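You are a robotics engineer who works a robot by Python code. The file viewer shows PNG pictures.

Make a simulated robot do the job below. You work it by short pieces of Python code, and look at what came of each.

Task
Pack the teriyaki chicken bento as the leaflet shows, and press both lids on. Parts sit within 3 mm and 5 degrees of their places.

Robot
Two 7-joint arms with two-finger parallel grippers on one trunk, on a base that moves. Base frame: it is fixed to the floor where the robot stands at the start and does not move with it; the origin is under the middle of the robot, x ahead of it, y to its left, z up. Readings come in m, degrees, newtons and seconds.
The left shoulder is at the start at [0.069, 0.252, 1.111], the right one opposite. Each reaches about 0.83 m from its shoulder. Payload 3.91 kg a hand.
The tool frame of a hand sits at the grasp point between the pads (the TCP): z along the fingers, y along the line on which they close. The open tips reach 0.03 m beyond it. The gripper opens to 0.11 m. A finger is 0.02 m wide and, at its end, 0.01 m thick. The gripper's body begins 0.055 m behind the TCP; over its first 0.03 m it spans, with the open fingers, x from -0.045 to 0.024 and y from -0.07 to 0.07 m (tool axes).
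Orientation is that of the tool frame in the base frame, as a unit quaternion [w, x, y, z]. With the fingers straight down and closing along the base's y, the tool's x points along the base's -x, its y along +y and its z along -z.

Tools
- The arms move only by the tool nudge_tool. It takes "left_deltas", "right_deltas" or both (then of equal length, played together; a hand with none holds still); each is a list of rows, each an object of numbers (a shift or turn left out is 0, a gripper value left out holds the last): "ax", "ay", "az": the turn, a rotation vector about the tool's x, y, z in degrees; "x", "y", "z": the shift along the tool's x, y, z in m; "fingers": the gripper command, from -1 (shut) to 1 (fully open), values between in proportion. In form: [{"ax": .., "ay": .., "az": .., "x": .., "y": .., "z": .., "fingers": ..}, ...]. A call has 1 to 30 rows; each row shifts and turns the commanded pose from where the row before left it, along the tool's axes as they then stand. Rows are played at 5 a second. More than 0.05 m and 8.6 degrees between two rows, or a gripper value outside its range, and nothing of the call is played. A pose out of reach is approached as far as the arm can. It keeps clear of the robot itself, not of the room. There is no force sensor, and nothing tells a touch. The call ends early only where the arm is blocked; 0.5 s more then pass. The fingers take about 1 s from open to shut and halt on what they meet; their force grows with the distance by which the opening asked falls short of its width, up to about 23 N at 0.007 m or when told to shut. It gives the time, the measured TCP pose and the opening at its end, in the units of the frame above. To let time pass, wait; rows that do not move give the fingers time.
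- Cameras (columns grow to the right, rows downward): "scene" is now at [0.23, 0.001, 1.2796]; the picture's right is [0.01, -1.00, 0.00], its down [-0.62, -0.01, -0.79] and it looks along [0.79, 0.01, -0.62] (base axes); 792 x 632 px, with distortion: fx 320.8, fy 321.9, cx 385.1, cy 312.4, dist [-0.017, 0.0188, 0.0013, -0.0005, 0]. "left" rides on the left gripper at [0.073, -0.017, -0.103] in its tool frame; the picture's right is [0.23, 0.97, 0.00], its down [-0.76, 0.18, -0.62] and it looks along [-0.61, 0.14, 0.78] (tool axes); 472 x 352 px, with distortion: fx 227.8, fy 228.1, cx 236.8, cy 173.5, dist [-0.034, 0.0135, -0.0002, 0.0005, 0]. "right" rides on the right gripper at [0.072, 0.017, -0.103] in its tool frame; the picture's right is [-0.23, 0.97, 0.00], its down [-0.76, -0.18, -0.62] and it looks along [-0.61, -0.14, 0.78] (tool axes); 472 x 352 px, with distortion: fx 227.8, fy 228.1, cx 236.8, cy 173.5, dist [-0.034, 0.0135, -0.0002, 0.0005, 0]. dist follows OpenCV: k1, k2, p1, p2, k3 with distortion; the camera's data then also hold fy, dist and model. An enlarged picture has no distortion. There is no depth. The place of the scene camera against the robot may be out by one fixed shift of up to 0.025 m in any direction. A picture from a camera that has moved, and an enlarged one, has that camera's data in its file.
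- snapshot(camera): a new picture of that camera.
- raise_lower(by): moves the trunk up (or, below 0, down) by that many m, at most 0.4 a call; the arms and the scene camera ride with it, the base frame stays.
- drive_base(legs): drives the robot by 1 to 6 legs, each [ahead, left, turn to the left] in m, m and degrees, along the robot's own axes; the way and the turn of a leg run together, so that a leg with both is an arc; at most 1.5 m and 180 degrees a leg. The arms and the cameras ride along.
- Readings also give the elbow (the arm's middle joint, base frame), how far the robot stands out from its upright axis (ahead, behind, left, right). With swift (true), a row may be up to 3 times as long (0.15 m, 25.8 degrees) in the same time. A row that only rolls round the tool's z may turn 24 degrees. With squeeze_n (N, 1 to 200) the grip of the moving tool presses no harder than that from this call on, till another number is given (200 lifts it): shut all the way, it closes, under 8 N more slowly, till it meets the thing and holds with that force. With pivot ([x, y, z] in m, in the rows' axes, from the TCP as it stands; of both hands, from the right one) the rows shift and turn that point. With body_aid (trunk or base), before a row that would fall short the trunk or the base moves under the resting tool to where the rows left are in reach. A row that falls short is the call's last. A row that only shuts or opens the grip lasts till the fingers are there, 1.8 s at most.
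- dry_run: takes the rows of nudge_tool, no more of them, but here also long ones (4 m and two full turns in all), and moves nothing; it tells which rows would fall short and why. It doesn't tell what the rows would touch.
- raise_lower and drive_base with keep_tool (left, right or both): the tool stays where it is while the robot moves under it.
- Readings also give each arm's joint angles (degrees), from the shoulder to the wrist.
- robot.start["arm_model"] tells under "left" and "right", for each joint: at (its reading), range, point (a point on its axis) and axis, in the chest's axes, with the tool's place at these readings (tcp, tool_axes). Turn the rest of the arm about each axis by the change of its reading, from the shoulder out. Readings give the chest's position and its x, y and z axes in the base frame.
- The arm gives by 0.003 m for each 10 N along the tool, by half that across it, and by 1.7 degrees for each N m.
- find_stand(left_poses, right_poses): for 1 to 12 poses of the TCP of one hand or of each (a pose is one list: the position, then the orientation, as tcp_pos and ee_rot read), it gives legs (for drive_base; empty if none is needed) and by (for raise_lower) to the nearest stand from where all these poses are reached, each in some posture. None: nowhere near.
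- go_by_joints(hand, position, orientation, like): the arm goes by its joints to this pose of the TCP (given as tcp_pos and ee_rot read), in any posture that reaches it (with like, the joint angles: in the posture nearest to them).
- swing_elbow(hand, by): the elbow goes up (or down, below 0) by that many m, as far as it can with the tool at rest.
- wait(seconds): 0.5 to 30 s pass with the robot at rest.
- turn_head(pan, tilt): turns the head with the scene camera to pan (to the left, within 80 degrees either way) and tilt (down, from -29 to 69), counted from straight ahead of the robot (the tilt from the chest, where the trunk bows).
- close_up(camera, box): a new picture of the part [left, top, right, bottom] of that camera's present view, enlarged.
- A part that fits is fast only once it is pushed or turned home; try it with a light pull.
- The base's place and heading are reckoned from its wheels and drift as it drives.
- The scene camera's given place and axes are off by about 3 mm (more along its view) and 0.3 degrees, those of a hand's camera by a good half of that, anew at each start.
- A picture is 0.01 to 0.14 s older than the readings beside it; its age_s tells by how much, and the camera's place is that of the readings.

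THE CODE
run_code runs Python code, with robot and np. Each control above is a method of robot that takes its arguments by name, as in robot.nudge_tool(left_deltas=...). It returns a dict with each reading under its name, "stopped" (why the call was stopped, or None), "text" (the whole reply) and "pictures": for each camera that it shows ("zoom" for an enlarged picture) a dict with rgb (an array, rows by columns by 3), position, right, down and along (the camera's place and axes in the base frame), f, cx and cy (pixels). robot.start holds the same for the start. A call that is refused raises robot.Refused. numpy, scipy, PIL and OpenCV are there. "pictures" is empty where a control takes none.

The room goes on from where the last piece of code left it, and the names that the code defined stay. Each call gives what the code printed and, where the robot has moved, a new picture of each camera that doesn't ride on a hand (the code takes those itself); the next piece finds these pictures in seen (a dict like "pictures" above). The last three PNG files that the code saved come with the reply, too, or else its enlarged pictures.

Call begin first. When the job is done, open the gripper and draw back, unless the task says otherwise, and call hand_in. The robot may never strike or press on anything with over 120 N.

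Request:
begin()

```text
The code runs in /workdir/runs/start0.
time_s: 0.0
left_tcp_pos: [0.4702, 0.1742, 1.2267]
left_ee_rot: [-0.001, -0.001, 1.0, 0.0]
left_opening: 0.1099
left_joint angles: [151.3, 31.7, -82.3, 85.5, -62.2, 115.2, -117.8]
left_elbow: [0.3205, 0.4029, 1.273]
right_tcp_pos: [0.3261, -0.1646, 1.1699]
right_ee_rot: [0.0, 0.0, 1.0, 0.0]
right_opening: 0.1098
right_joint angles: [137.4, 37.9, -59.9, 120.8, 127.0, -115.2, 95.5]
right_elbow: [0.3294, -0.4365, 1.2145]
trunk travel left (down, up): [-0.375, 0.139]
robot x, y, heading: [-0.0019, -0.0027, -0.0]
stands out: [0.52, 0.3, 0.473, 0.511]
chest position: [0.0516, 0.0004, 1.1207]
chest axes: [[0.8749, 0.0, -0.4843], [0.0, 1.0, 0.0], [0.4843, 0.0, 0.8749]]
head pan, tilt: [0.6, 38.0]
at 0 s; pictures: scene
```

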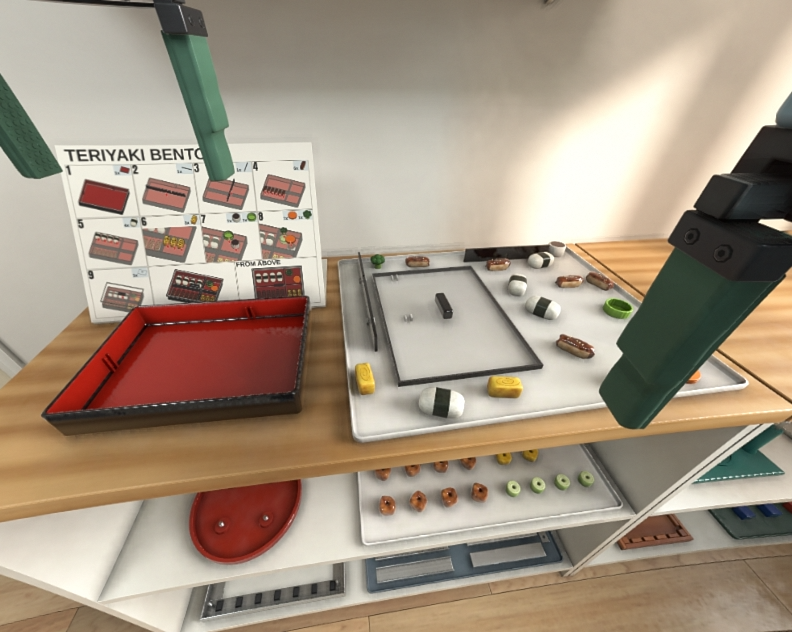

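```python
from PIL import Image
import cv2, json, time
def save(pic, name):
    Image.fromarray(pic['rgb'] if isinstance(pic, dict) else pic).save(name)
r=robot.close_up(camera='scene', box=[50,135,335,325])
print(r['text'])
save(r['pictures']['zoom'],'a.png')
print({k:(v if k!='rgb' else v.shape) for k,v in r['pictures']['zoom'].items()})
r=robot.close_up(camera='scene', box=[330,220,760,450])
save(r['pictures']['zoom'],'b.png')
print(robot.start.keys())
print(robot.start['arm_model'])
```

```text
2.80 times; it has an f, cx and cy of its own
{'position': array([2.3000e-01, 1.0000e-03, 1.2796e+00]), 'right': array([ 0.01, -1.  ,  0.  ]), 'down': array([-0.6153, -0.0061, -0.7883]), 'along': array([ 0.7882,  0.0078, -0.6153]), 'f': 897.1, 'cx': 931.9, 'cy': 547.1, 'age_s': 0.019, 'rgb': (632, 792, 3)}
dict_keys(['stopped', 'text', 'time_s', 'left_tcp_pos', 'left_ee_rot', 'left_opening', 'left_joint angles', 'left_elbow', 'right_tcp_pos', 'right_ee_rot', 'right_opening', 'right_joint angles', 'right_elbow', 'trunk travel left (down, up)', 'robot x, y, heading', 'stands out', 'chest position', 'chest axes', 'head pan, tilt', 'pictures', 'arm_model'])
{'left': {'at': [151.26, 31.66, -82.3, 85.5, -62.18, 115.16, -117.84], 'range': [[-66.0, 170.0], [-23.0, 147.0], [-147.0, 147.0], [2.0, 144.0], [-164.0, 164.0], [-115.0, 115.0], [-172.0, 172.0]], 'point': [[0.02, 0.182, 0.0], [0.02, 0.252, 0.0], [0.0609, 0.3044, 0.0745], [0.1602, 0.4014, 0.264], [0.1883, 0.3404, 0.3418], [0.2227, 0.1734, 0.4625], [0.2493, 0.1734, 0.4144]], 'axis': [[0.0, -1.0, 0.0], [-0.8768, 0.0, 0.4809], [-0.4093, -0.5249, -0.7463], [0.9027, -0.114, -0.4149], [-0.1644, 0.7997, -0.5774], [0.773, 0.4681, 0.4282], [-0.4847, 0.0003, 0.8747]], 'slides': [False, False, False, False, False, False, False], 'tcp': [0.3147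, 0.1733, 0.2963], 'tool_axes': [[-0.8747, -0.0013, -0.4847], [-0.001, 1.0, -0.0009], [0.4847, -0.0003, -0.8747]]}, 'right': {'at': [137.44, 37.93, -59.92, 120.77, 126.98, -115.17, 95.47], 'range': [[-66.0, 170.0], [-23.0, 147.0], [-147.0, 147.0], [2.0, 144.0], [-164.0, 164.0], [-115.0, 115.0], [-172.0, 172.0]], 'point': [[0.02, -0.182, 0.0], [0.02, -0.252, 0.0], [0.0733, -0.3134, 0.058], [0.1972, -0.4361, 0.2153], [0.1832, -0.3529, 0.274], [0.1245, -0.1647, 0.3431], [0.1511, -0.1647, 0.295]], 'axis': [[0.0, -1.0, 0.0], [0.7366, 0.0, -0.6763], [0.5334, -0.6147, 0.581], [-0.8458, -0.3954, 0.3582], [-0.2811, 0.9009, 0.3307], [0.871, 0.0948, 0.482], [0.4842, 0.0002, -0.875]], 'slides': [False, False, False, False, False, False, False], 'tcp': [0.2165, -0.1647, 0.1768], 'tool_axes': [[-0.875, 0.0005, -0.4842], [0.0003, 1.0, 0.0004], [0.4842, 0.0002, -0.875]]}}
at 0 s; pictures: a.png, b.png
```

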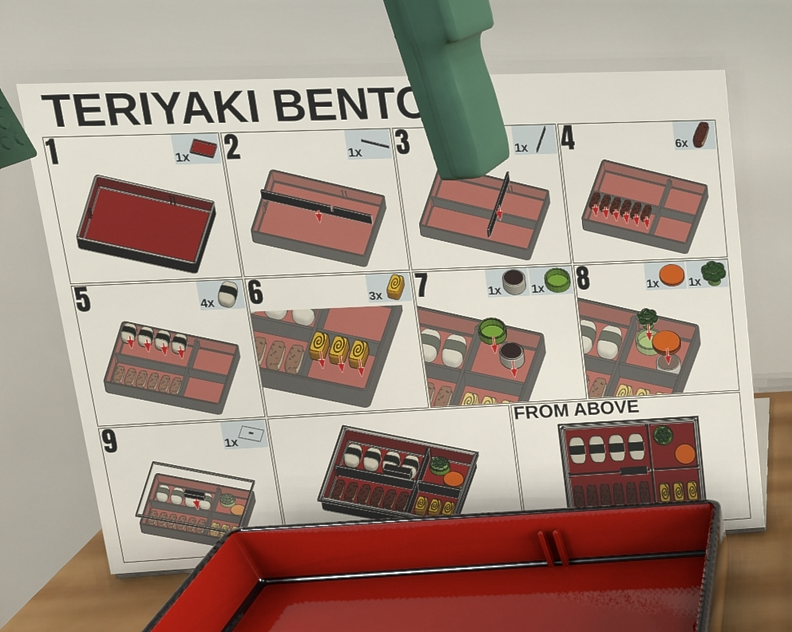

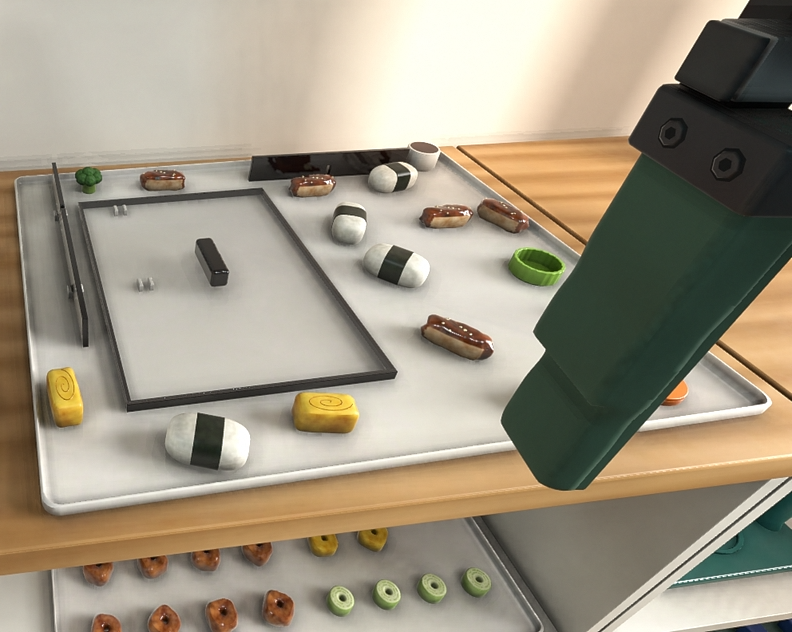

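```python
def zoom(cam, box, name=None):
    r=robot.close_up(camera=cam, box=[int(b) for b in box])
    p=r['pictures']['zoom']
    if name: save(p,name)
    return p
zoom('scene',[60,155,195,260],'a.png')
zoom('scene',[190,155,325,260],'b.png')
zoom('scene',[190,215,325,320],'c.png')
```

```text
at 0 s; pictures: a.png, b.png, c.png
```

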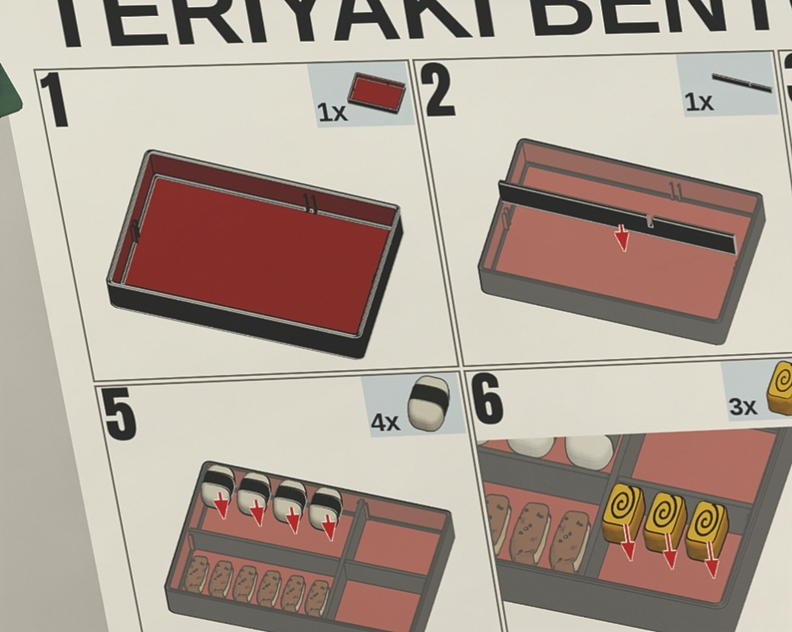

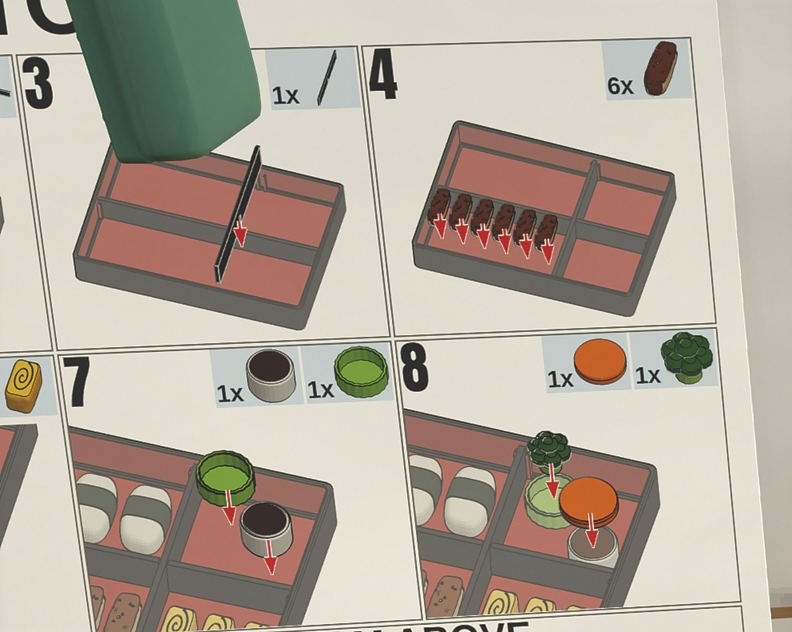

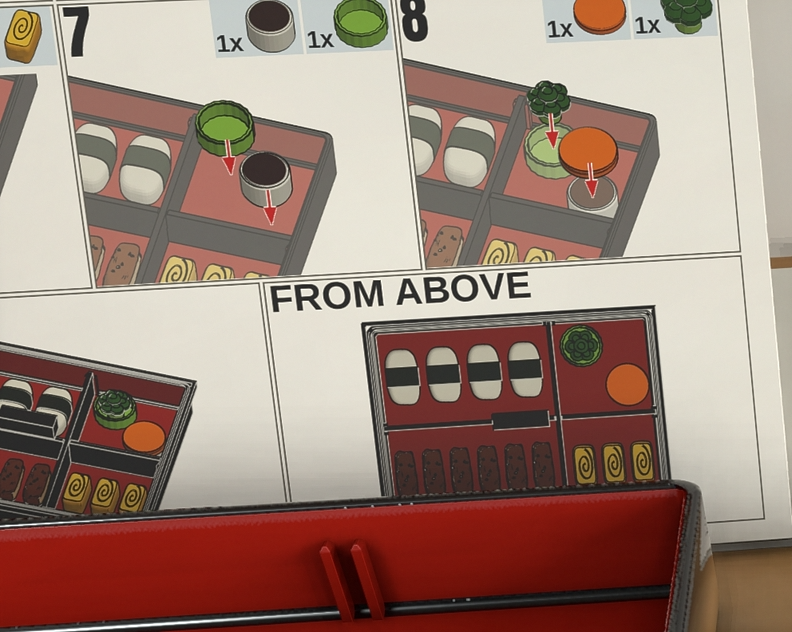

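```python
L=robot.snapshot(camera='left'); R=robot.snapshot(camera='right')
print(L['text']); 
for p in (L['pictures']['left'],R['pictures']['right']):
    print({k:(v if k!='rgb' else v.shape) for k,v in p.items()})
save(L['pictures']['left'],'a.png'); save(R['pictures']['right'],'b.png')
print({k:(v if k!='rgb' else v.shape) for k,v in robot.start['pictures']['scene'].items()})
```

```text
taken
{'position': array([0.3978, 0.1564, 1.3295]), 'right': array([-2.288e-01,  9.734e-01, -5.000e-04]), 'down': array([0.7614, 0.1793, 0.623 ]), 'along': array([ 0.6066,  0.1422, -0.7822]), 'f': 227.8, 'cx': 236.8, 'cy': 173.5, 'fy': 228.1, 'dist': array([-0.034 ,  0.0135, -0.0002,  0.0005,  0.    ]), 'model': 'radial', 'age_s': 0.043, 'rgb': (352, 472, 3)}
{'position': array([ 0.2539, -0.148 ,  1.2726]), 'right': array([ 2.280e-01,  9.736e-01, -2.000e-04]), 'down': array([ 0.761 , -0.1781,  0.6239]), 'along': array([ 0.6073, -0.1424, -0.7816]), 'f': 227.8, 'cx': 236.8, 'cy': 173.5, 'fy': 228.1, 'dist': array([-0.034 ,  0.0135, -0.0002,  0.0005,  0.    ]), 'model': 'radial', 'age_s': 0.017, 'rgb': (352, 472, 3)}
{'position': array([2.3000e-01, 1.0000e-03, 1.2796e+00]), 'right': array([ 0.01, -1.  ,  0.  ]), 'down': array([-0.6153, -0.0061, -0.7883]), 'along': array([ 0.7882,  0.0078, -0.6153]), 'f': 320.8, 'cx': 385.1, 'cy': 312.4, 'fy': 321.9, 'dist': array([-0.017 ,  0.0188,  0.0013, -0.0005,  0.    ]), 'model': 'radial', 'age_s': 0.019, 'rgb': (632, 792, 3)}
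at 0 s; pictures: a.png, b.png
```

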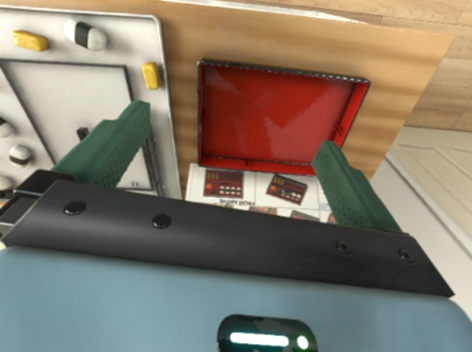

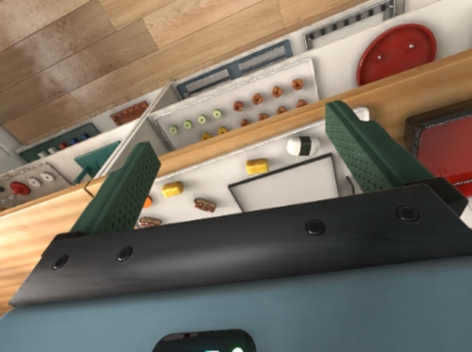

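```python
lib = r'''
import numpy as np, cv2, time, pickle
from PIL import Image, ImageDraw
from scipy.spatial.transform import Rotation as Rot
from scipy.optimize import least_squares
np.set_printoptions(precision=4, suppress=True, linewidth=160)
def save(pic, name):
    Image.fromarray(pic['rgb'] if isinstance(pic, dict) else pic).save(name)
def camR(p):
    M=np.stack([p['right'],p['down'],p['along']],1).astype(float)
    U,S,Vt=np.linalg.svd(M); return U@Vt
def camK(p):
    return np.array([[p['f'],0,p['cx']],[0,p.get('fy',p['f']),p['cy']],[0,0,1.]])
def camD(p):
    return np.array(p.get('dist',np.zeros(5)),float)
def ray(p,uv):
    uv=np.array(uv,float).reshape(-1,1,2)
    n=cv2.undistortPoints(uv,camK(p),camD(p)).reshape(-1,2)
    d=np.c_[n,np.ones(len(n))]@camR(p).T
    d/=np.linalg.norm(d,axis=1,keepdims=True)
    return d if len(d)>1 else d[0]
def proj(p,X):
    X=np.array(X,float).reshape(-1,3)
    Xc=(X-p['position'])@camR(p)
    uv,_=cv2.projectPoints(Xc,np.zeros(3),np.zeros(3),camK(p),camD(p))
    uv=uv.reshape(-1,2)
    return uv if len(uv)>1 else uv[0]
def onz(p,uv,z):
    d=ray(p,uv); o=np.array(p['position'])
    if d.ndim==1: return o+d*(z-o[2])/d[2]
    return o+d*((z-o[2])/d[:,2])[:,None]
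def tri(obs):
    A=np.zeros((3,3));b=np.zeros(3)
    for p,uv in obs:
        d=ray(p,uv);M=np.eye(3)-np.outer(d,d);A+=M;b+=M@p['position']
    X=np.linalg.solve(A,b)
    res=[np.linalg.norm(np.cross(X-p['position'],ray(p,uv))) for p,uv in obs]
    return X,np.array(res)
def q2R(q):
    return Rot.from_quat([q[1],q[2],q[3],q[0]]).as_matrix()
def R2q(R):
    q=Rot.from_matrix(R).as_quat(); return [q[3],q[0],q[1],q[2]]
def zoom(cam, box, name=None):
    r=robot.close_up(camera=cam, box=[int(round(b)) for b in box])
    p=r['pictures']['zoom']
    if name: save(p,name)
    return p
def snap(cam,name=None,scale=2):
    p=robot.snapshot(camera=cam)['pictures'][cam]
    if name:
        im=p['rgb'] if scale==1 else cv2.resize(p['rgb'],None,fx=scale,fy=scale,interpolation=cv2.INTER_CUBIC)
        save(im,name)
    return p
'''
open('/workdir/lib0.py','w').write(lib)
exec(lib)
S0=robot.start['pictures']['scene']; L0=L['pictures']['left']; R0=R['pictures']['right']
print(tri([(S0,(365,378)),(L0,(151,75))]))
print(tri([(S0,(505,385)),(L0,(30,41)),(R0,(257,166))]))
print(tri([(S0,(441,402)),(L0,(84,35)),(R0,(303,146))]))
print(tri([(S0,(45,415)),(L0,(370,81))]))
print(tri([(S0,(301,392)),(L0,(199,60))]))
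```

```text
(array([0.5413, 0.0345, 0.9137]), array([0.0011, 0.0011]))
(array([ 0.5365, -0.1713,  0.9002]), array([0.0051, 0.0034, 0.0023]))
(array([ 0.5058, -0.076 ,  0.9032]), array([0.0028, 0.0015, 0.0019]))
(array([0.4514, 0.3921, 0.9562]), array([0.0048, 0.0048]))
(array([0.4928, 0.1151, 0.9409]), array([0.0025, 0.0025]))
at 0 s; pictures: none, as the robot has not moved
```

```python
lib1 = r'''
ST={}
def upd(r):
    for k,v in r.items():
        if k not in('pictures','text','arm_model'): ST[k]=v
    return r
def pose(h):
    return np.array(ST[h+'_tcp_pos'],float), q2R(ST[h+'_ee_rot'])
RD=np.array([[-1.,0,0],[0,1,0],[0,0,-1]])
def Rz(a): return Rot.from_euler('z',a,degrees=True).as_matrix()
def Ry(a): return Rot.from_euler('y',a,degrees=True).as_matrix()
def Rx(a): return Rot.from_euler('x',a,degrees=True).as_matrix()
def down(yaw=0,pitch=0,roll=0):
    # yaw about world z; pitch>0: fingers point forward (away from camera side)
    return Rz(yaw)@Ry(-pitch)@Rx(roll)@RD
def mkrows(p0,R0,p1,R1,step=0.04,astep=8.0,n=None):
    rv=Rot.from_matrix(R0.T@R1).as_rotvec(); ang=np.degrees(np.linalg.norm(rv))
    d=np.array(p1,float)-p0
    if n is None: n=max(1,int(np.ceil(np.linalg.norm(d)/step-1e-9)),int(np.ceil(ang/astep-1e-9)))
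    rows=[];R=R0.copy();dR=Rot.from_rotvec(rv/n).as_matrix();a=np.degrees(rv/n)
    for i in range(n):
        s=R.T@d/n
        rows.append(dict(x=float(s[0]),y=float(s[1]),z=float(s[2]),ax=float(a[0]),ay=float(a[1]),az=float(a[2])))
        R=R@dR
    return rows
def play(h,rows,**kw):
    r=None
    for i in range(0,len(rows),30):
        r=upd(robot.nudge_tool(**{h+'_deltas':rows[i:i+30]},**kw))
        if r['stopped']:
            print('STOPPED',r['stopped']);break
    return r
def err(h,p,R):
    p1,R1=pose(h)
    return (p1-p)*1000,np.degrees(Rot.from_matrix(R1@R.T).as_rotvec())
def move(h,p=None,R=None,step=0.04,astep=8.0,fingers=None,quiet=False,**kw):
    p0,R0=pose(h)
    p=p0 if p is None else np.array(p,float); R=R0 if R is None else R
    rows=mkrows(p0,R0,p,R,step,astep)
    if fingers is not None: rows[0]['fingers']=float(fingers)
    r=play(h,rows,**kw)
    e=err(h,p,R)
    if not quiet: print(h,'at',pose(h)[0],'err mm',np.round(e[0],1),'deg',np.round(e[1],2),'open',ST[h+'_opening'])
    return r
def dry(h,p,R,step=0.04):
    p0,R0=pose(h)
    rows=mkrows(p0,R0,np.array(p,float),R,step)
    if len(rows)>30: rows=mkrows(p0,R0,np.array(p,float),R,n=30)
    r=robot.dry_run(**{h+'_deltas':rows}); return r['text']
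def f_of(w): return float(np.clip(w/0.11*2-1,-1,1))
def grip(h,w,**kw):
    r=upd(robot.nudge_tool(**{h+'_deltas':[dict(fingers=f_of(w))]},**kw))
    return ST[h+'_opening']
'''
open('/workdir/lib1.py','w').write(lib1)
exec(lib1)
upd(robot.start)
print(dry('right',[0.33,-0.45,1.25],down(0)))
print(dry('left',[0.55,0.25,1.2],down(0,30)))
print(dry('left',[0.40,0.45,1.25],down(0)))
```

```text
right hand would fall short: row 4, 5, 6, 7, 8 (row 4: joint 1, 6 at its end (1 is at the shoulder); short by 0.004 m and 0.0 degrees; another posture of the arm reaches the last pose; with body_aid the robot looks for a place from which the rows are in reach)
every row is in reach
left hand would fall short: row 5, 6, 7, 8 (row 5: joint 1, 6 at its end (1 is at the shoulder); short by 0.019 m and 0.0 degrees; another posture of the arm reaches the last pose; with body_aid the robot looks for a place from which the rows are in reach)
at 0 s; pictures: scene
```

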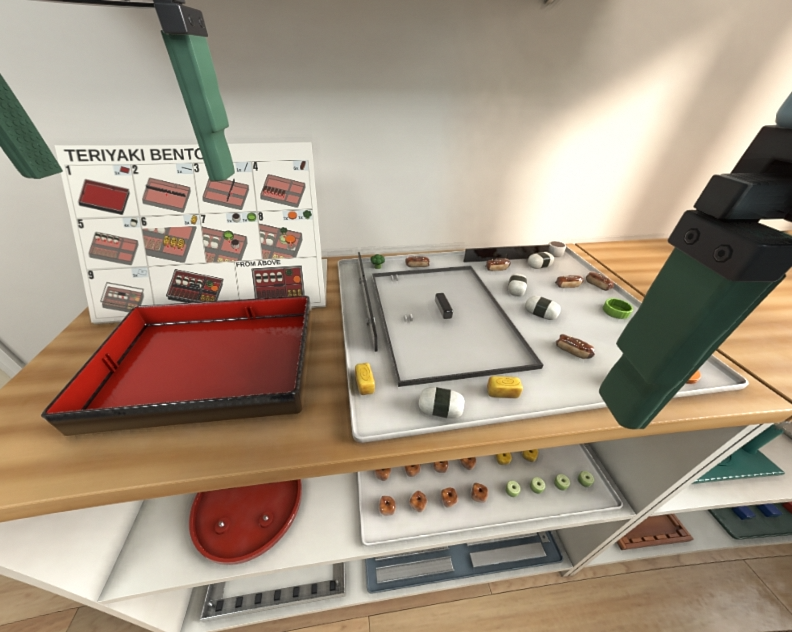

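```python
r=upd(robot.turn_head(pan=0,tilt=0)); print(r['text']); a=snap('scene','a.png',1)
r=upd(robot.turn_head(pan=-55,tilt=35)); b=snap('scene','b.png',1)
r=upd(robot.turn_head(pan=55,tilt=35)); c=snap('scene','c.png',1)
r=upd(robot.turn_head(pan=0,tilt=65)); 
```

```text
time_s: 1.4
left_tcp_pos: [0.4702, 0.1742, 1.2267]
left_ee_rot: [-0.001, -0.001, 1.0, 0.0]
left_opening: 0.1099
left_joint angles: [151.3, 31.7, -82.3, 85.5, -62.2, 115.2, -117.8]
left_elbow: [0.3213, 0.403, 1.2733]
right_tcp_pos: [0.3261, -0.1646, 1.1699]
right_ee_rot: [0.0, 0.0, 1.0, 0.0]
right_opening: 0.1098
right_joint angles: [137.4, 37.9, -59.9, 120.8, 127.0, -115.2, 95.5]
right_elbow: [0.3294, -0.4365, 1.2145]
trunk travel left (down, up): [-0.375, 0.139]
robot x, y, heading: [-0.0019, -0.0027, -0.0]
stands out: [0.52, 0.3, 0.473, 0.511]
chest position: [0.0516, 0.0004, 1.1207]
chest axes: [[0.8749, 0.0, -0.4843], [0.0, 1.0, 0.0], [0.4843, 0.0, 0.8749]]
head pan, tilt: [0.1, 0.1]
at 8 s; pictures: scene, a.png, b.png, c.png
```

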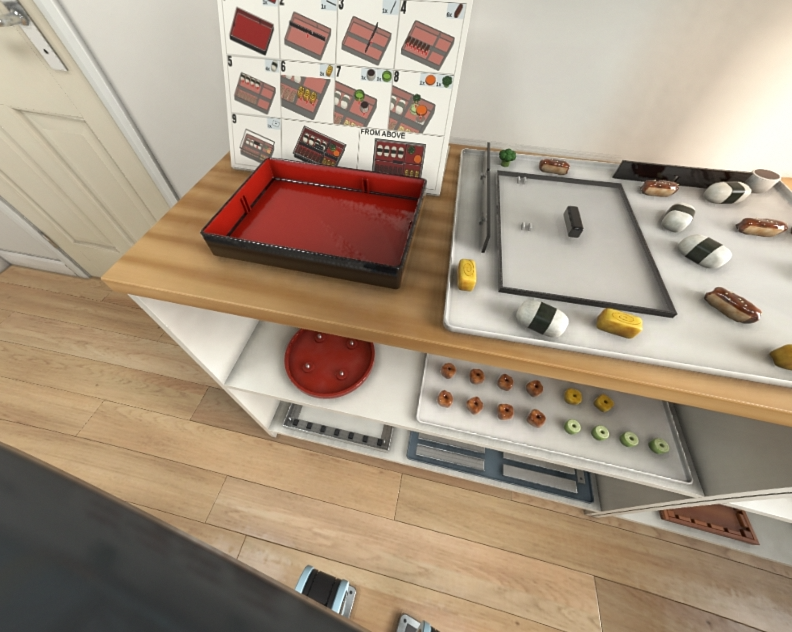

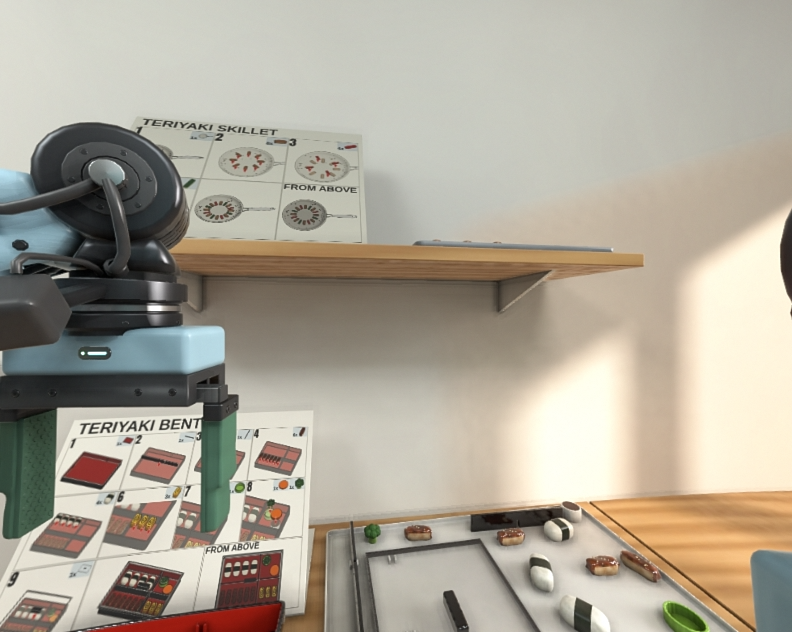

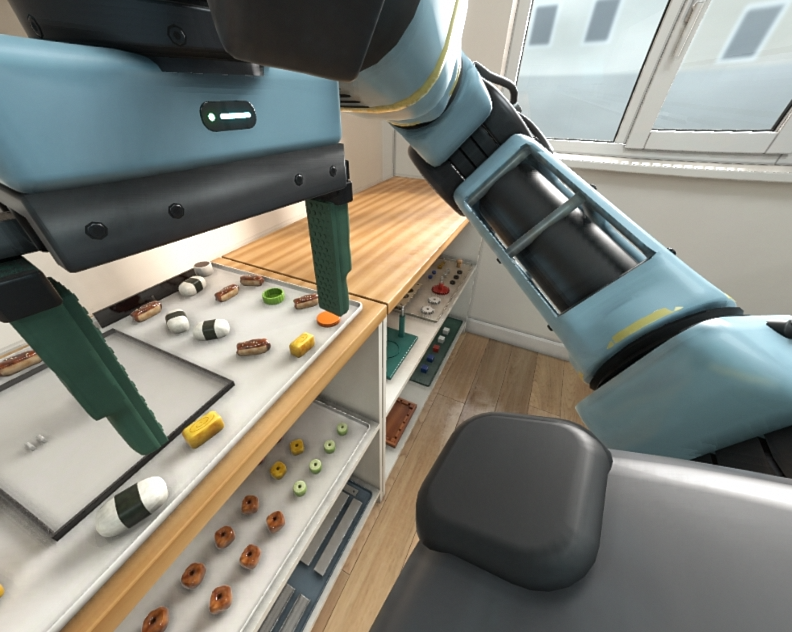

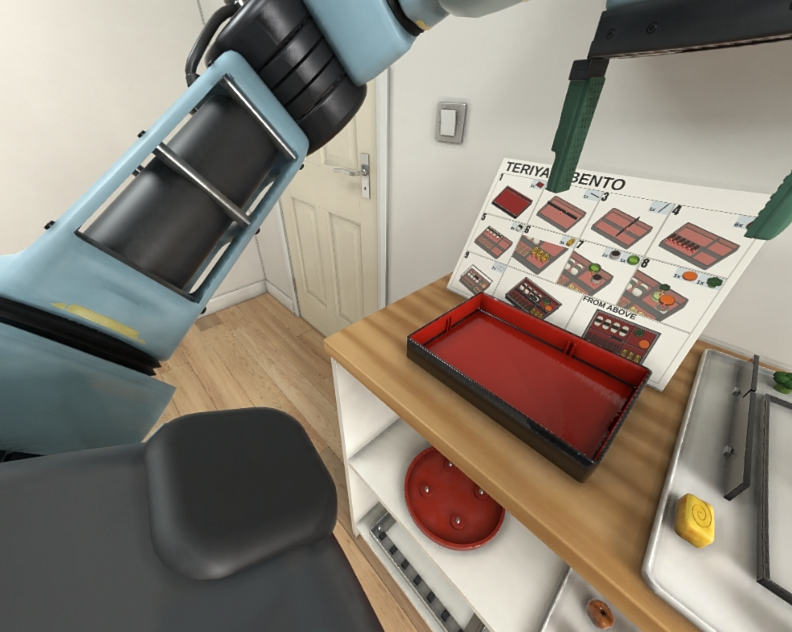

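```python
print(ST['head pan, tilt']); 
for p in (a,b,c,seen['scene']): print({k:(v if k!='rgb' else v.shape) for k,v in p.items() if k in('position','right','along','age_s')})
r=upd(robot.turn_head(pan=0,tilt=20)); print(r['stopped'],ST['head pan, tilt']); upd(robot.wait(seconds=0.5))
d=snap('scene','a.png',1); print(d['position'],d['along'],d['right'])
print(onz(S0,[(341,262),(575,243),(355,440),(748,383),(0,520),(790,415),(327,257)],0.90))
for x in (0.7,0.75,0.8,0.9,0.95):
    dd=ray(a,(640,265)); print(x,a['position']+dd*(x-a['position'][0])/dd[0])
    dd=ray(a,(500,280)); print(x,a['position']+dd*(x-a['position'][0])/dd[0])
```

```text
[20.5, 53.7]
{'position': array([0.239 , 0.0001, 1.3555]), 'right': array([ 0.0014, -1.    ,  0.    ]), 'along': array([ 1.    ,  0.0014, -0.0012]), 'age_s': 0.021}
{'position': array([ 0.1862, -0.0889,  1.2851]), 'right': array([-0.8195, -0.573 ,  0.    ]), 'along': array([ 0.4691, -0.6709, -0.5743]), 'age_s': 0.023}
{'position': array([0.1863, 0.0888, 1.285 ]), 'right': array([ 0.8183, -0.5747,  0.    ]), 'along': array([ 0.4704,  0.6698, -0.5745]), 'age_s': 0.038}
{'position': array([0.2066, 0.0309, 1.2527]), 'right': array([ 0.3508, -0.9365,  0.    ]), 'along': array([ 0.554 ,  0.2075, -0.8063]), 'age_s': 0.034}
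None [0.1, 20.0]
[0.2406 0.0001 1.3147] [ 0.9396  0.001  -0.3423] [ 0.001 -1.     0.   ]
[[ 0.9119  0.114   0.9   ]
 [ 1.023  -0.4998  0.9   ]
 [ 0.4522  0.0416  0.9   ]
 [ 0.5523 -0.5379  0.9   ]
 [ 0.3647  0.4016  0.9   ]
 [ 0.4993 -0.5423  0.9   ]
 [ 0.9367  0.1516  0.9   ]]
0.7 [ 0.7    -0.3668  1.4234]
0.7 [ 0.7    -0.1647  1.4015]
0.75 [ 0.75   -0.4066  1.4308]
0.75 [ 0.75   -0.1826  1.4065]
0.8 [ 0.8    -0.4464  1.4382]
0.8 [ 0.8    -0.2005  1.4115]
0.9 [ 0.9    -0.526   1.4529]
0.9 [ 0.9    -0.2362  1.4215]
0.95 [ 0.95   -0.5657  1.4603]
0.95 [ 0.95   -0.2541  1.4265]
at 10 s; pictures: scene, a.png
```

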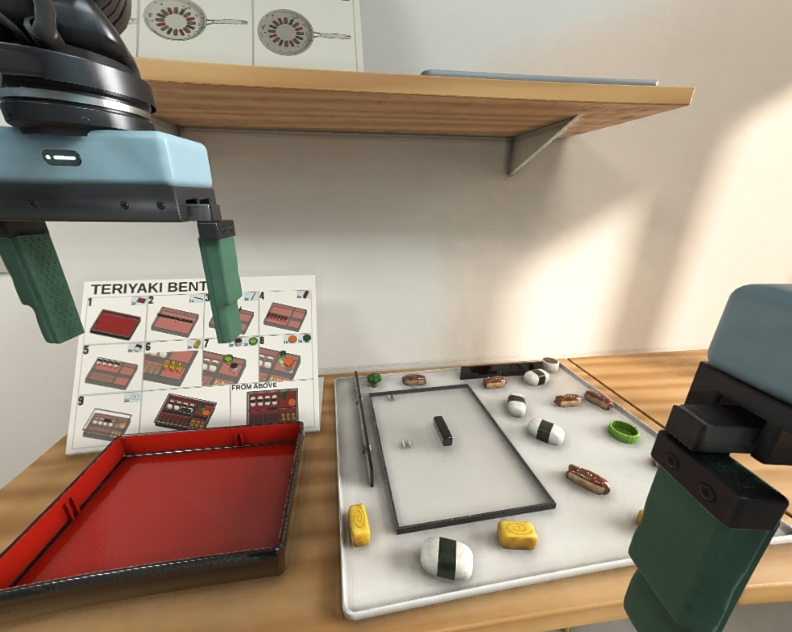

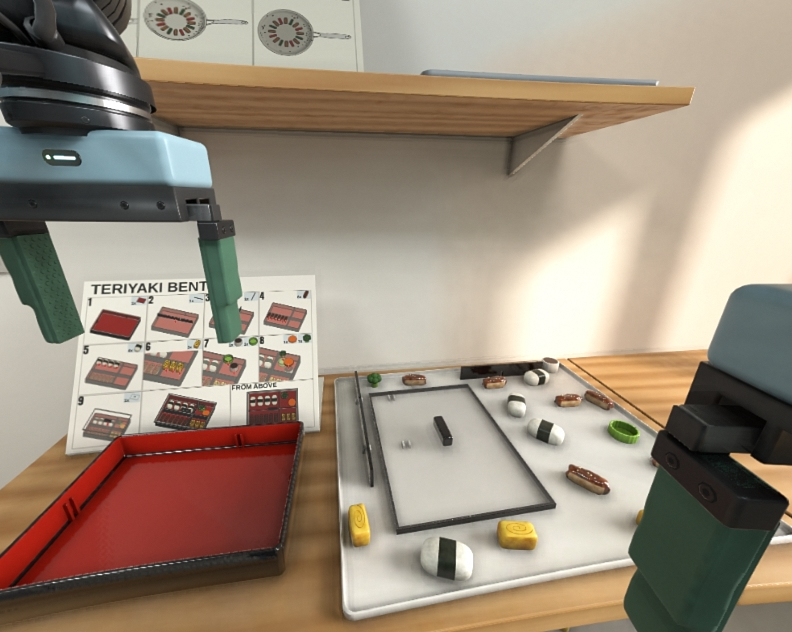

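```python
r=upd(robot.turn_head(pan=0,tilt=38)); print(r['stopped'],ST['head pan, tilt'])
print(dry('left',[0.58,0.22,1.10],down(0,20)))
move('left',[0.58,0.22,1.10],down(0,20))
print(ST['left_joint angles'])
L1=snap('left','a.png')
```

```text
None [0.1, 37.9]
every row is in reach
left at [0.5789 0.2174 1.1009] err mm [-1.1 -2.6  0.9] deg [ 0.43 -0.04  0.19] open 0.1099
[141.8, 41.1, -93.1, 95.0, -88.2, 88.8, -126.2]
at 13 s; pictures: scene, a.png
```

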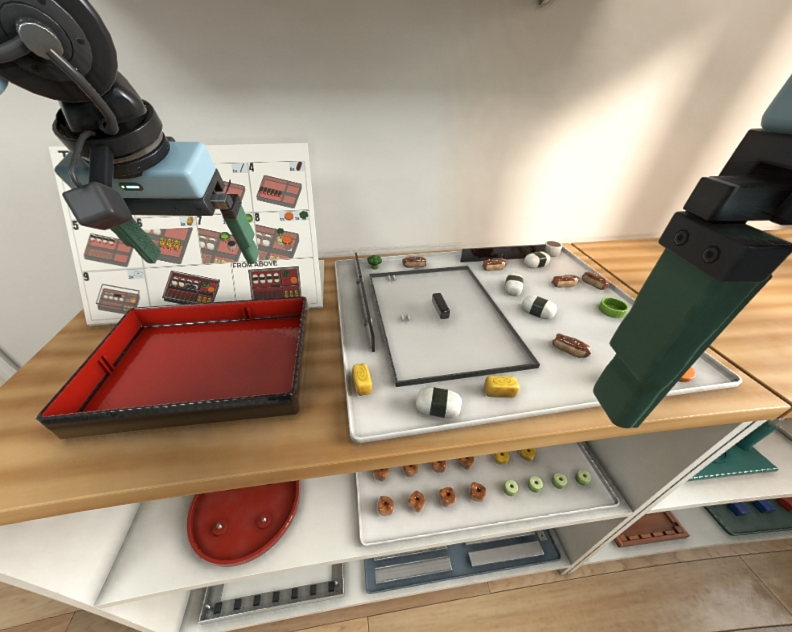

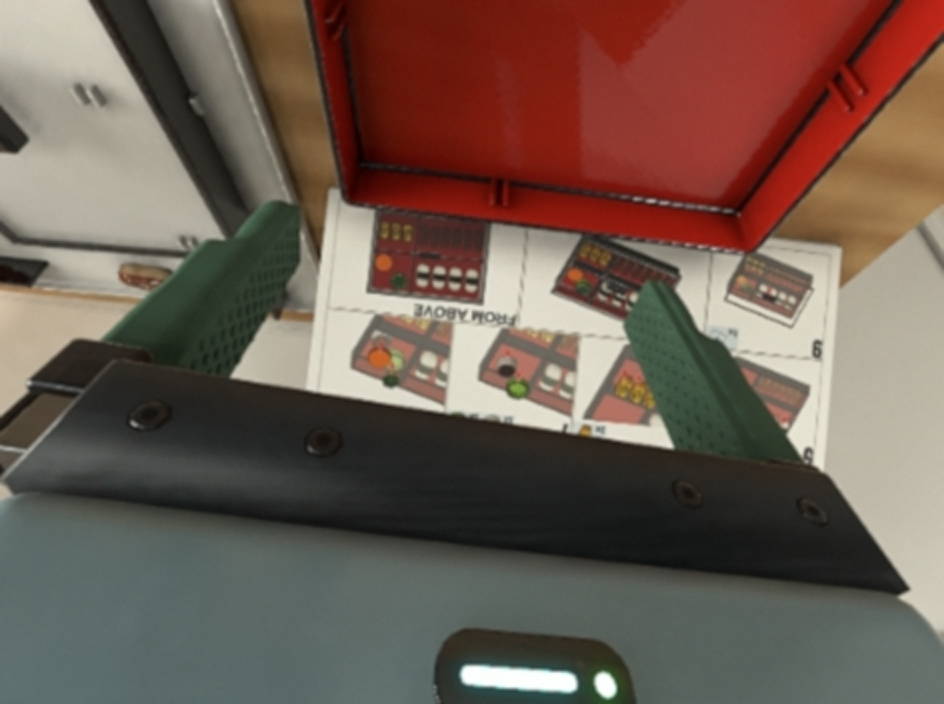

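```python
upd(robot.wait(seconds=0.5)); print(err('left',np.array([0.58,0.22,1.10]),down(0,20)))
print(dry('left',[0.66,0.20,1.10],down(0,10)))
move('left',[0.66,0.20,1.10],down(0,10))
upd(robot.wait(seconds=0.5)); print(err('left',np.array([0.66,0.20,1.10]),down(0,10)))
print(ST['left_joint angles'])
L2=snap('left','a.png')
```

```text
(array([-1.1, -2.5,  1.1]), array([0.2058, 0.077 , 0.1526]))
every row is in reach
left at [0.6605 0.2006 1.0987] err mm [ 0.5  0.6 -1.3] deg [-0.09  0.13 -0.24] open 0.1099
(array([ 0.2,  1.1, -1.1]), array([-0.2184,  0.0158, -0.1342]))
[137.7, 23.1, -92.9, 58.6, -83.3, 94.6, -144.5]
at 15 s; pictures: scene, a.png
```

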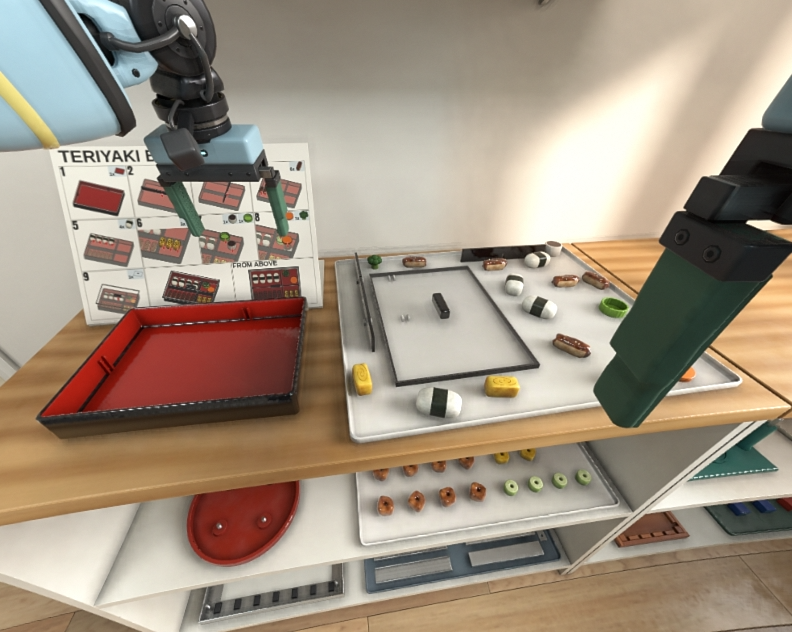

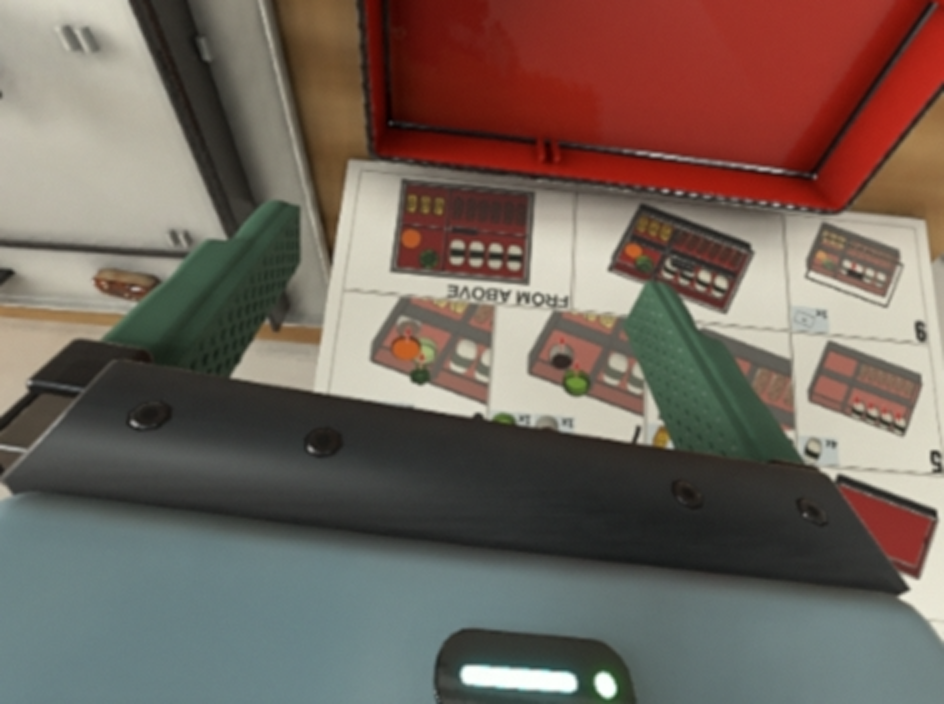

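```python
def rot180(p): return np.ascontiguousarray(p['rgb'][::-1,::-1])
Z1=zoom('left',[190,82,274,146]); save(cv2.resize(rot180(Z1),None,fx=2,fy=2,interpolation=cv2.INTER_CUBIC),'a.png'); print(Z1['rgb'].shape,Z1['f'])
Z2=zoom('left',[295,92,385,160]); save(cv2.resize(rot180(Z2),None,fx=2,fy=2,interpolation=cv2.INTER_CUBIC),'b.png')
Z3=zoom('left',[385,100,470,172]); save(cv2.resize(rot180(Z3),None,fx=2,fy=2,interpolation=cv2.INTER_CUBIC),'c.png')
S1=seen['scene']
print(tri([(S1,(323,306)),(L1,(164,94)),(L2,(174.5,80))]))
print(tri([(S1,(85,325)),(L1,(420,122.5)),(L2,(463,110))]))
print(tri([(S1,(290,278)),(L1,(192,131.5)),(L2,(205.5,119.5))]))
```

```text
(351, 472, 3) 1239.3
(array([0.7282, 0.1228, 0.9027]), array([0.0039, 0.0048, 0.001 ]))
(array([0.6723, 0.5297, 0.8995]), array([0.0132, 0.0073, 0.0069]))
(array([0.7328, 0.1754, 0.9632]), array([0.0041, 0.0072, 0.004 ]))
at 15 s; pictures: a.png, b.png, c.png
```

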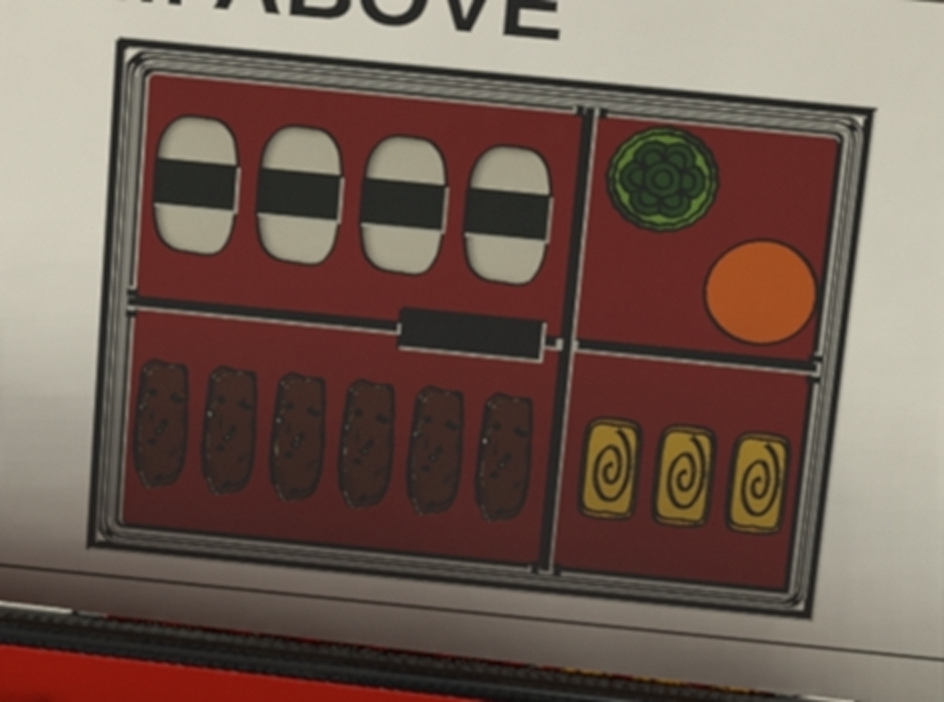

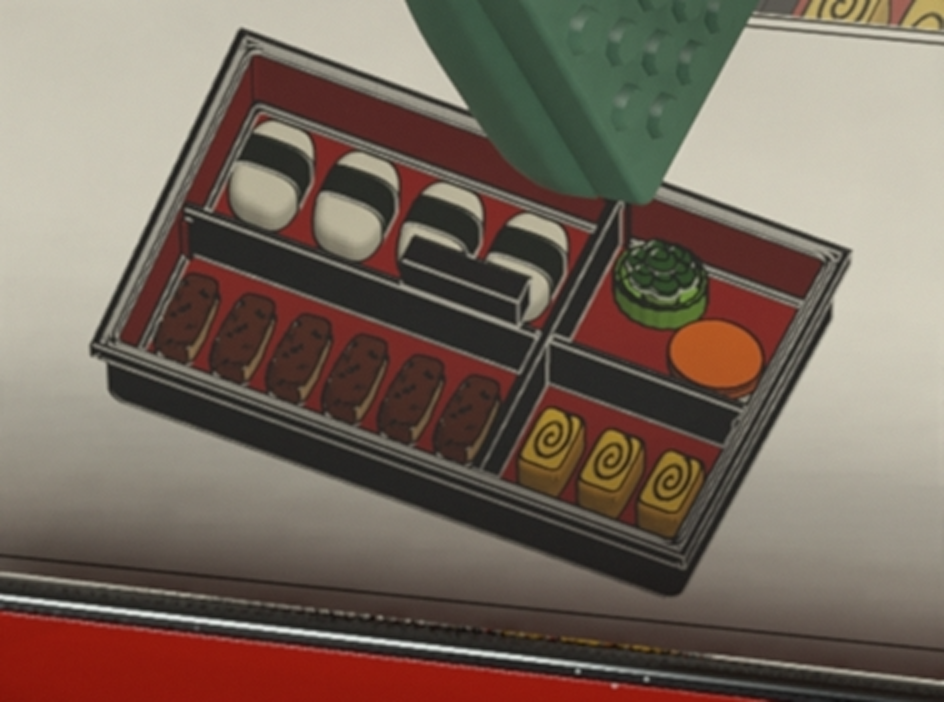

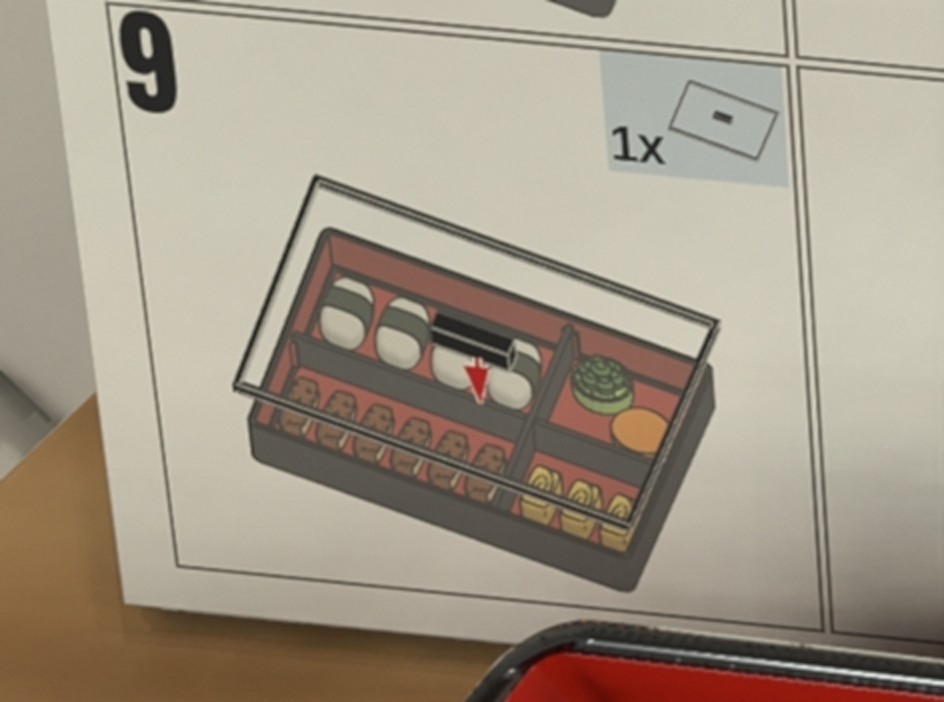

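```python
rough={}
for n,uv,z in [('ch1',(415,262),.915),('ch2',(495,264),.915),('ch3',(566,281),.915),('ch4',(595,281),.915),('ch5',(572,346),.915),
   ('r1',(438,402),.917),('r2',(514,285),.917),('r3',(539,307),.917),('r4',(538,259),.917),('e1',(362,378),.915),('e2',(502,386),.915),
   ('sauce',(553,247),.92),('green',(613,307),.912),('olid',(686,374),.908),('broc',(375,261),.92),('handle',(441,304),.92),
   ('ld0',(373,350),.905),('ld1',(357,252),.94),('sd0',(461,261),.905),('sd1',(548,245),.94)]:
    rough[n]=onz(S1,uv,z); print(n,rough[n])
for n,uv,z in [('ch6',(305,300),.915),('e3',(302,345),.915),('olid2',(328,319),.908)]:
    rough[n]=onz(b,uv,z); print(n,rough[n])
print(onz(S1,[(39,417),(297,393),(306,297),(133,307)],0.945))
def P(p,R): return [float(x) for x in p]+[float(x) for x in R2q(R)]
for kw in [dict(right_poses=[P([0.96,-0.42,0.94],down(0))]),
           dict(right_poses=[P([0.96,-0.42,0.94],down(0)),P([0.62,0.16,0.94],down(0))]),
           dict(right_poses=[P([0.96,-0.42,0.94],down(0)),P([0.62,0.36,0.94],down(0))]),
           dict(left_poses=[P([0.88,0.03,0.94],down(0)),P([0.5,0.36,0.94],down(0))]),]:
    print(robot.find_stand(**kw)['text'])
```

```text
ch1 [ 0.8879 -0.0686  0.915 ]
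ch2 [ 0.8793 -0.2523  0.915 ]
ch3 [ 0.8074 -0.3844  0.915 ]
ch4 [ 0.8077 -0.4464  0.915 ]
ch5 [ 0.6097 -0.306   0.915 ]
r1 [ 0.4987 -0.0715  0.917 ]
r2 [ 0.7883 -0.2668  0.917 ]
r3 [ 0.7128 -0.2902  0.917 ]
r4 [ 0.9   -0.359  0.917]
e1 [0.5422 0.0343 0.915 ]
e2 [ 0.5275 -0.1673  0.915 ]
sauce [ 0.9564 -0.4168  0.92  ]
green [ 0.72   -0.4367  0.912 ]
olid [ 0.5572 -0.4563  0.908 ]
broc [0.8834 0.024  0.92  ]
handle [ 0.7177 -0.1051  0.92  ]
ld0 [0.6103 0.0205 0.905 ]
ld1 [0.8889 0.0647 0.94  ]
sd0 [ 0.9112 -0.1813  0.905 ]
sd1 [ 0.9264 -0.386   0.94  ]
ch6 [ 0.6545 -0.4612  0.915 ]
e3 [ 0.5513 -0.3563  0.915 ]
olid2 [ 0.5743 -0.4457  0.908 ]
[[0.4582 0.413  0.945 ]
 [0.4916 0.1138 0.945 ]
 [0.705  0.1439 0.945 ]
 [0.6753 0.4398 0.945 ]]
legs: [[0.15, -0.3, 0.0], [0.0, 0.0, 60.0]]
by: 0.0
legs: [[0.15, -0.225, 0.0], [0.0, 0.0, 60.0]]
by: 0.0
legs: [[0.15, -0.225, 0.0], [0.0, 0.0, 90.0]]
by: 0.1
legs: [[0.15, 0.0, 0.0], [0.0, 0.0, -60.0]]
by: 0.0
at 15 s; pictures: scene
```

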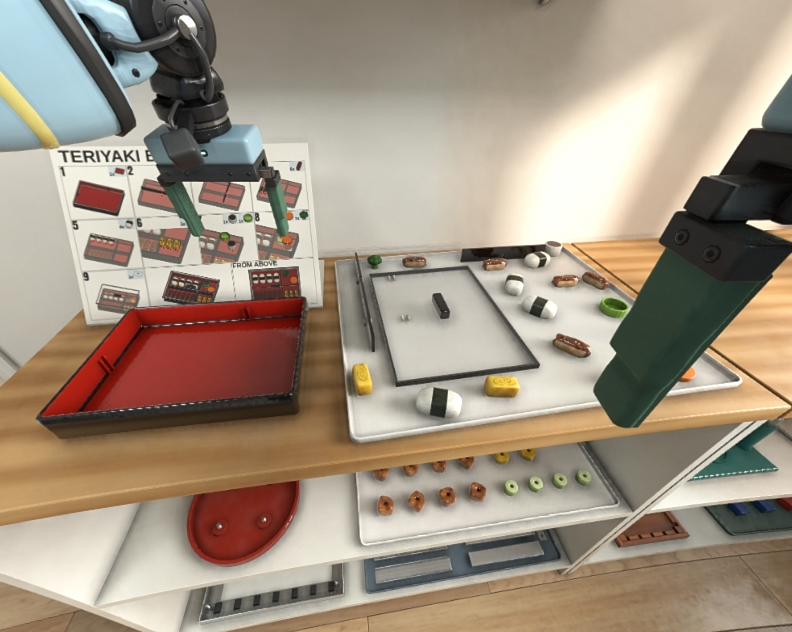

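```python
print(tri([(a,(643,266)),(d,(690,104))]), tri([(a,(556,270)),(d,(579,115))]), tri([(a,(500,312)),(d,(509,177))]))
lib2=r'''
AM=robot.start['arm_model']
def chest():
    return np.array(ST['chest position'],float), np.array(ST['chest axes'],float).T
def rodr(ax,a):
    K=np.array([[0,-ax[2],ax[1]],[ax[2],0,-ax[0]],[-ax[1],ax[0],0]])
    return np.eye(3)+np.sin(a)*K+(1-np.cos(a))*K@K
_AM={h:dict(at=np.array(AM[h]['at']),pt=np.array(AM[h]['point']),ax=np.array(AM[h]['axis'])/np.linalg.norm(AM[h]['axis'],axis=1,keepdims=True),tcp=np.array(AM[h]['tcp']),R=np.array(AM[h]['tool_axes']).T,rng=np.array(AM[h]['range'])) for h in('left','right')}
def fk(h,q,ch=None,full=False):
    m=_AM[h]; cp,cR=chest() if ch is None else ch
    R=cR.copy();t=cp.copy();pts=[];axs=[]
    for i in range(7):
        pts.append(R@m['pt'][i]+t);axs.append(R@m['ax'][i])
        Ri=rodr(m['ax'][i],np.radians(q[i]-m['at'][i]))
        t=t+R@(m['pt'][i]-Ri@m['pt'][i]);R=R@Ri
    p=R@m['tcp']+t;Rt=R@m['R']
    return (p,Rt,np.array(pts),np.array(axs)) if full else (p,Rt)
def ik(h,p,R,q0,ch=None,margin=3,it=60):
    m=_AM[h];q=np.array(q0,float);lo=m['rng'][:,0]+margin;hi=m['rng'][:,1]-margin;q=np.clip(q,lo,hi)
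    for k in range(it):
        p1,R1,pts,axs=fk(h,q,ch,True)
        e=np.r_[np.array(p)-p1,0.2*Rot.from_matrix(R@R1.T).as_rotvec()]
        if np.linalg.norm(e)<3e-4: break
        J=np.vstack([np.cross(axs,p1-pts).T,0.2*axs.T])
        free=np.ones(7,bool)
        for _ in range(3):
            Jf=J*free
            dq=Jf.T@np.linalg.solve(Jf@Jf.T+4e-4*np.eye(6),e)
            bad=free&(((q<=lo+1e-6)&(dq<0))|((q>=hi-1e-6)&(dq>0)))
            if not bad.any(): break
            free&=~bad
        s=min(1,0.4/max(1e-9,np.abs(dq).max()))
        q=np.clip(q+np.degrees(dq*s),lo,hi)
    return q,np.linalg.norm(e)
'''
open('/workdir/lib2.py','w').write(lib2); exec(lib2)
for h in('left','right'):
    p,R_=fk(h,ST[h+'_joint angles']); print(p-pose(h)[0],np.degrees(Rot.from_matrix(R_@pose(h)[1].T).as_rotvec()))
move('left',[0.50,0.22,1.12],down(0,0))
r=upd(robot.raise_lower(by=-0.06)); print(r['text'])
r=upd(robot.raise_lower(by=0.14)); print(r['text'])
```

```text
(array([ 0.7393, -0.4038,  1.4277]), array([0.0009, 0.0009])) (array([ 0.7804, -0.2864,  1.4263]), array([0.002, 0.002])) (array([ 1.0435, -0.287 ,  1.3557]), array([0.0005, 0.0005]))
[0.0011 0.0014 0.0008] [ 0.1127 -0.0142  0.0468]
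[0.0015 0.0014 0.0005] [ 0.0334  0.0784 -0.0561]
left at [0.4998 0.2206 1.1195] err mm [-0.2  0.6 -0.5] deg [ 0.   -0.46  0.11] open 0.1099
time_s: 17.3
left_tcp_pos: [0.4999, 0.221, 1.0601]
left_ee_rot: [0.001, 0.001, 1.0, -0.001]
left_opening: 0.1099
left_joint angles: [133.5, 40.6, -70.0, 97.6, -77.5, 115.1, -118.9]
left_elbow: [0.3414, 0.4496, 1.1128]
right_tcp_pos: [0.327, -0.1645, 1.1122]
right_ee_rot: [0.001, 0.0, 1.0, 0.001]
right_opening: 0.1098
right_joint angles: [140.6, 37.8, -58.5, 122.5, 128.0, -115.1, 97.6]
right_elbow: [0.3402, -0.4366, 1.1554]
trunk travel left (down, up): [-0.315, 0.199]
robot x, y, heading: [-0.0019, -0.0027, -0.0]
stands out: [0.551, 0.313, 0.523, 0.512]
chest position: [0.0619, -0.0004, 1.0648]
chest axes: [[0.8411, 0.0, -0.5409], [0.0, 1.0, 0.0001], [0.5409, -0.0001, 0.8411]]
head pan, tilt: [0.1, 37.9]
time_s: 19.6
left_tcp_pos: [0.5014, 0.2203, 1.1993]
left_ee_rot: [0.001, 0.0, 1.0, -0.001]
left_opening: 0.1099
left_joint angles: [120.0, 37.5, -70.6, 89.8, -81.5, 115.0, -124.4]
left_elbow: [0.3213, 0.4337, 1.2546]
right_tcp_pos: [0.3273, -0.1645, 1.25]
right_ee_rot: [0.0, -0.001, 1.0, -0.001]
right_opening: 0.1098
right_joint angles: [127.8, 38.0, -62.4, 118.0, 123.2, -115.1, 91.0]
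right_elbow: [0.3079, -0.4347, 1.2937]
trunk travel left (down, up): [-0.455, 0.059]
robot x, y, heading: [-0.0018, -0.0027, -0.0]
stands out: [0.553, 0.28, 0.509, 0.511]
chest position: [0.0267, 0.0013, 1.2043]
chest axes: [[0.9391, 0.0, -0.3437], [0.0, 1.0, -0.0001], [0.3437, 0.0001, 0.9391]]
head pan, tilt: [0.1, 38.0]
at 20 s; pictures: scene
```

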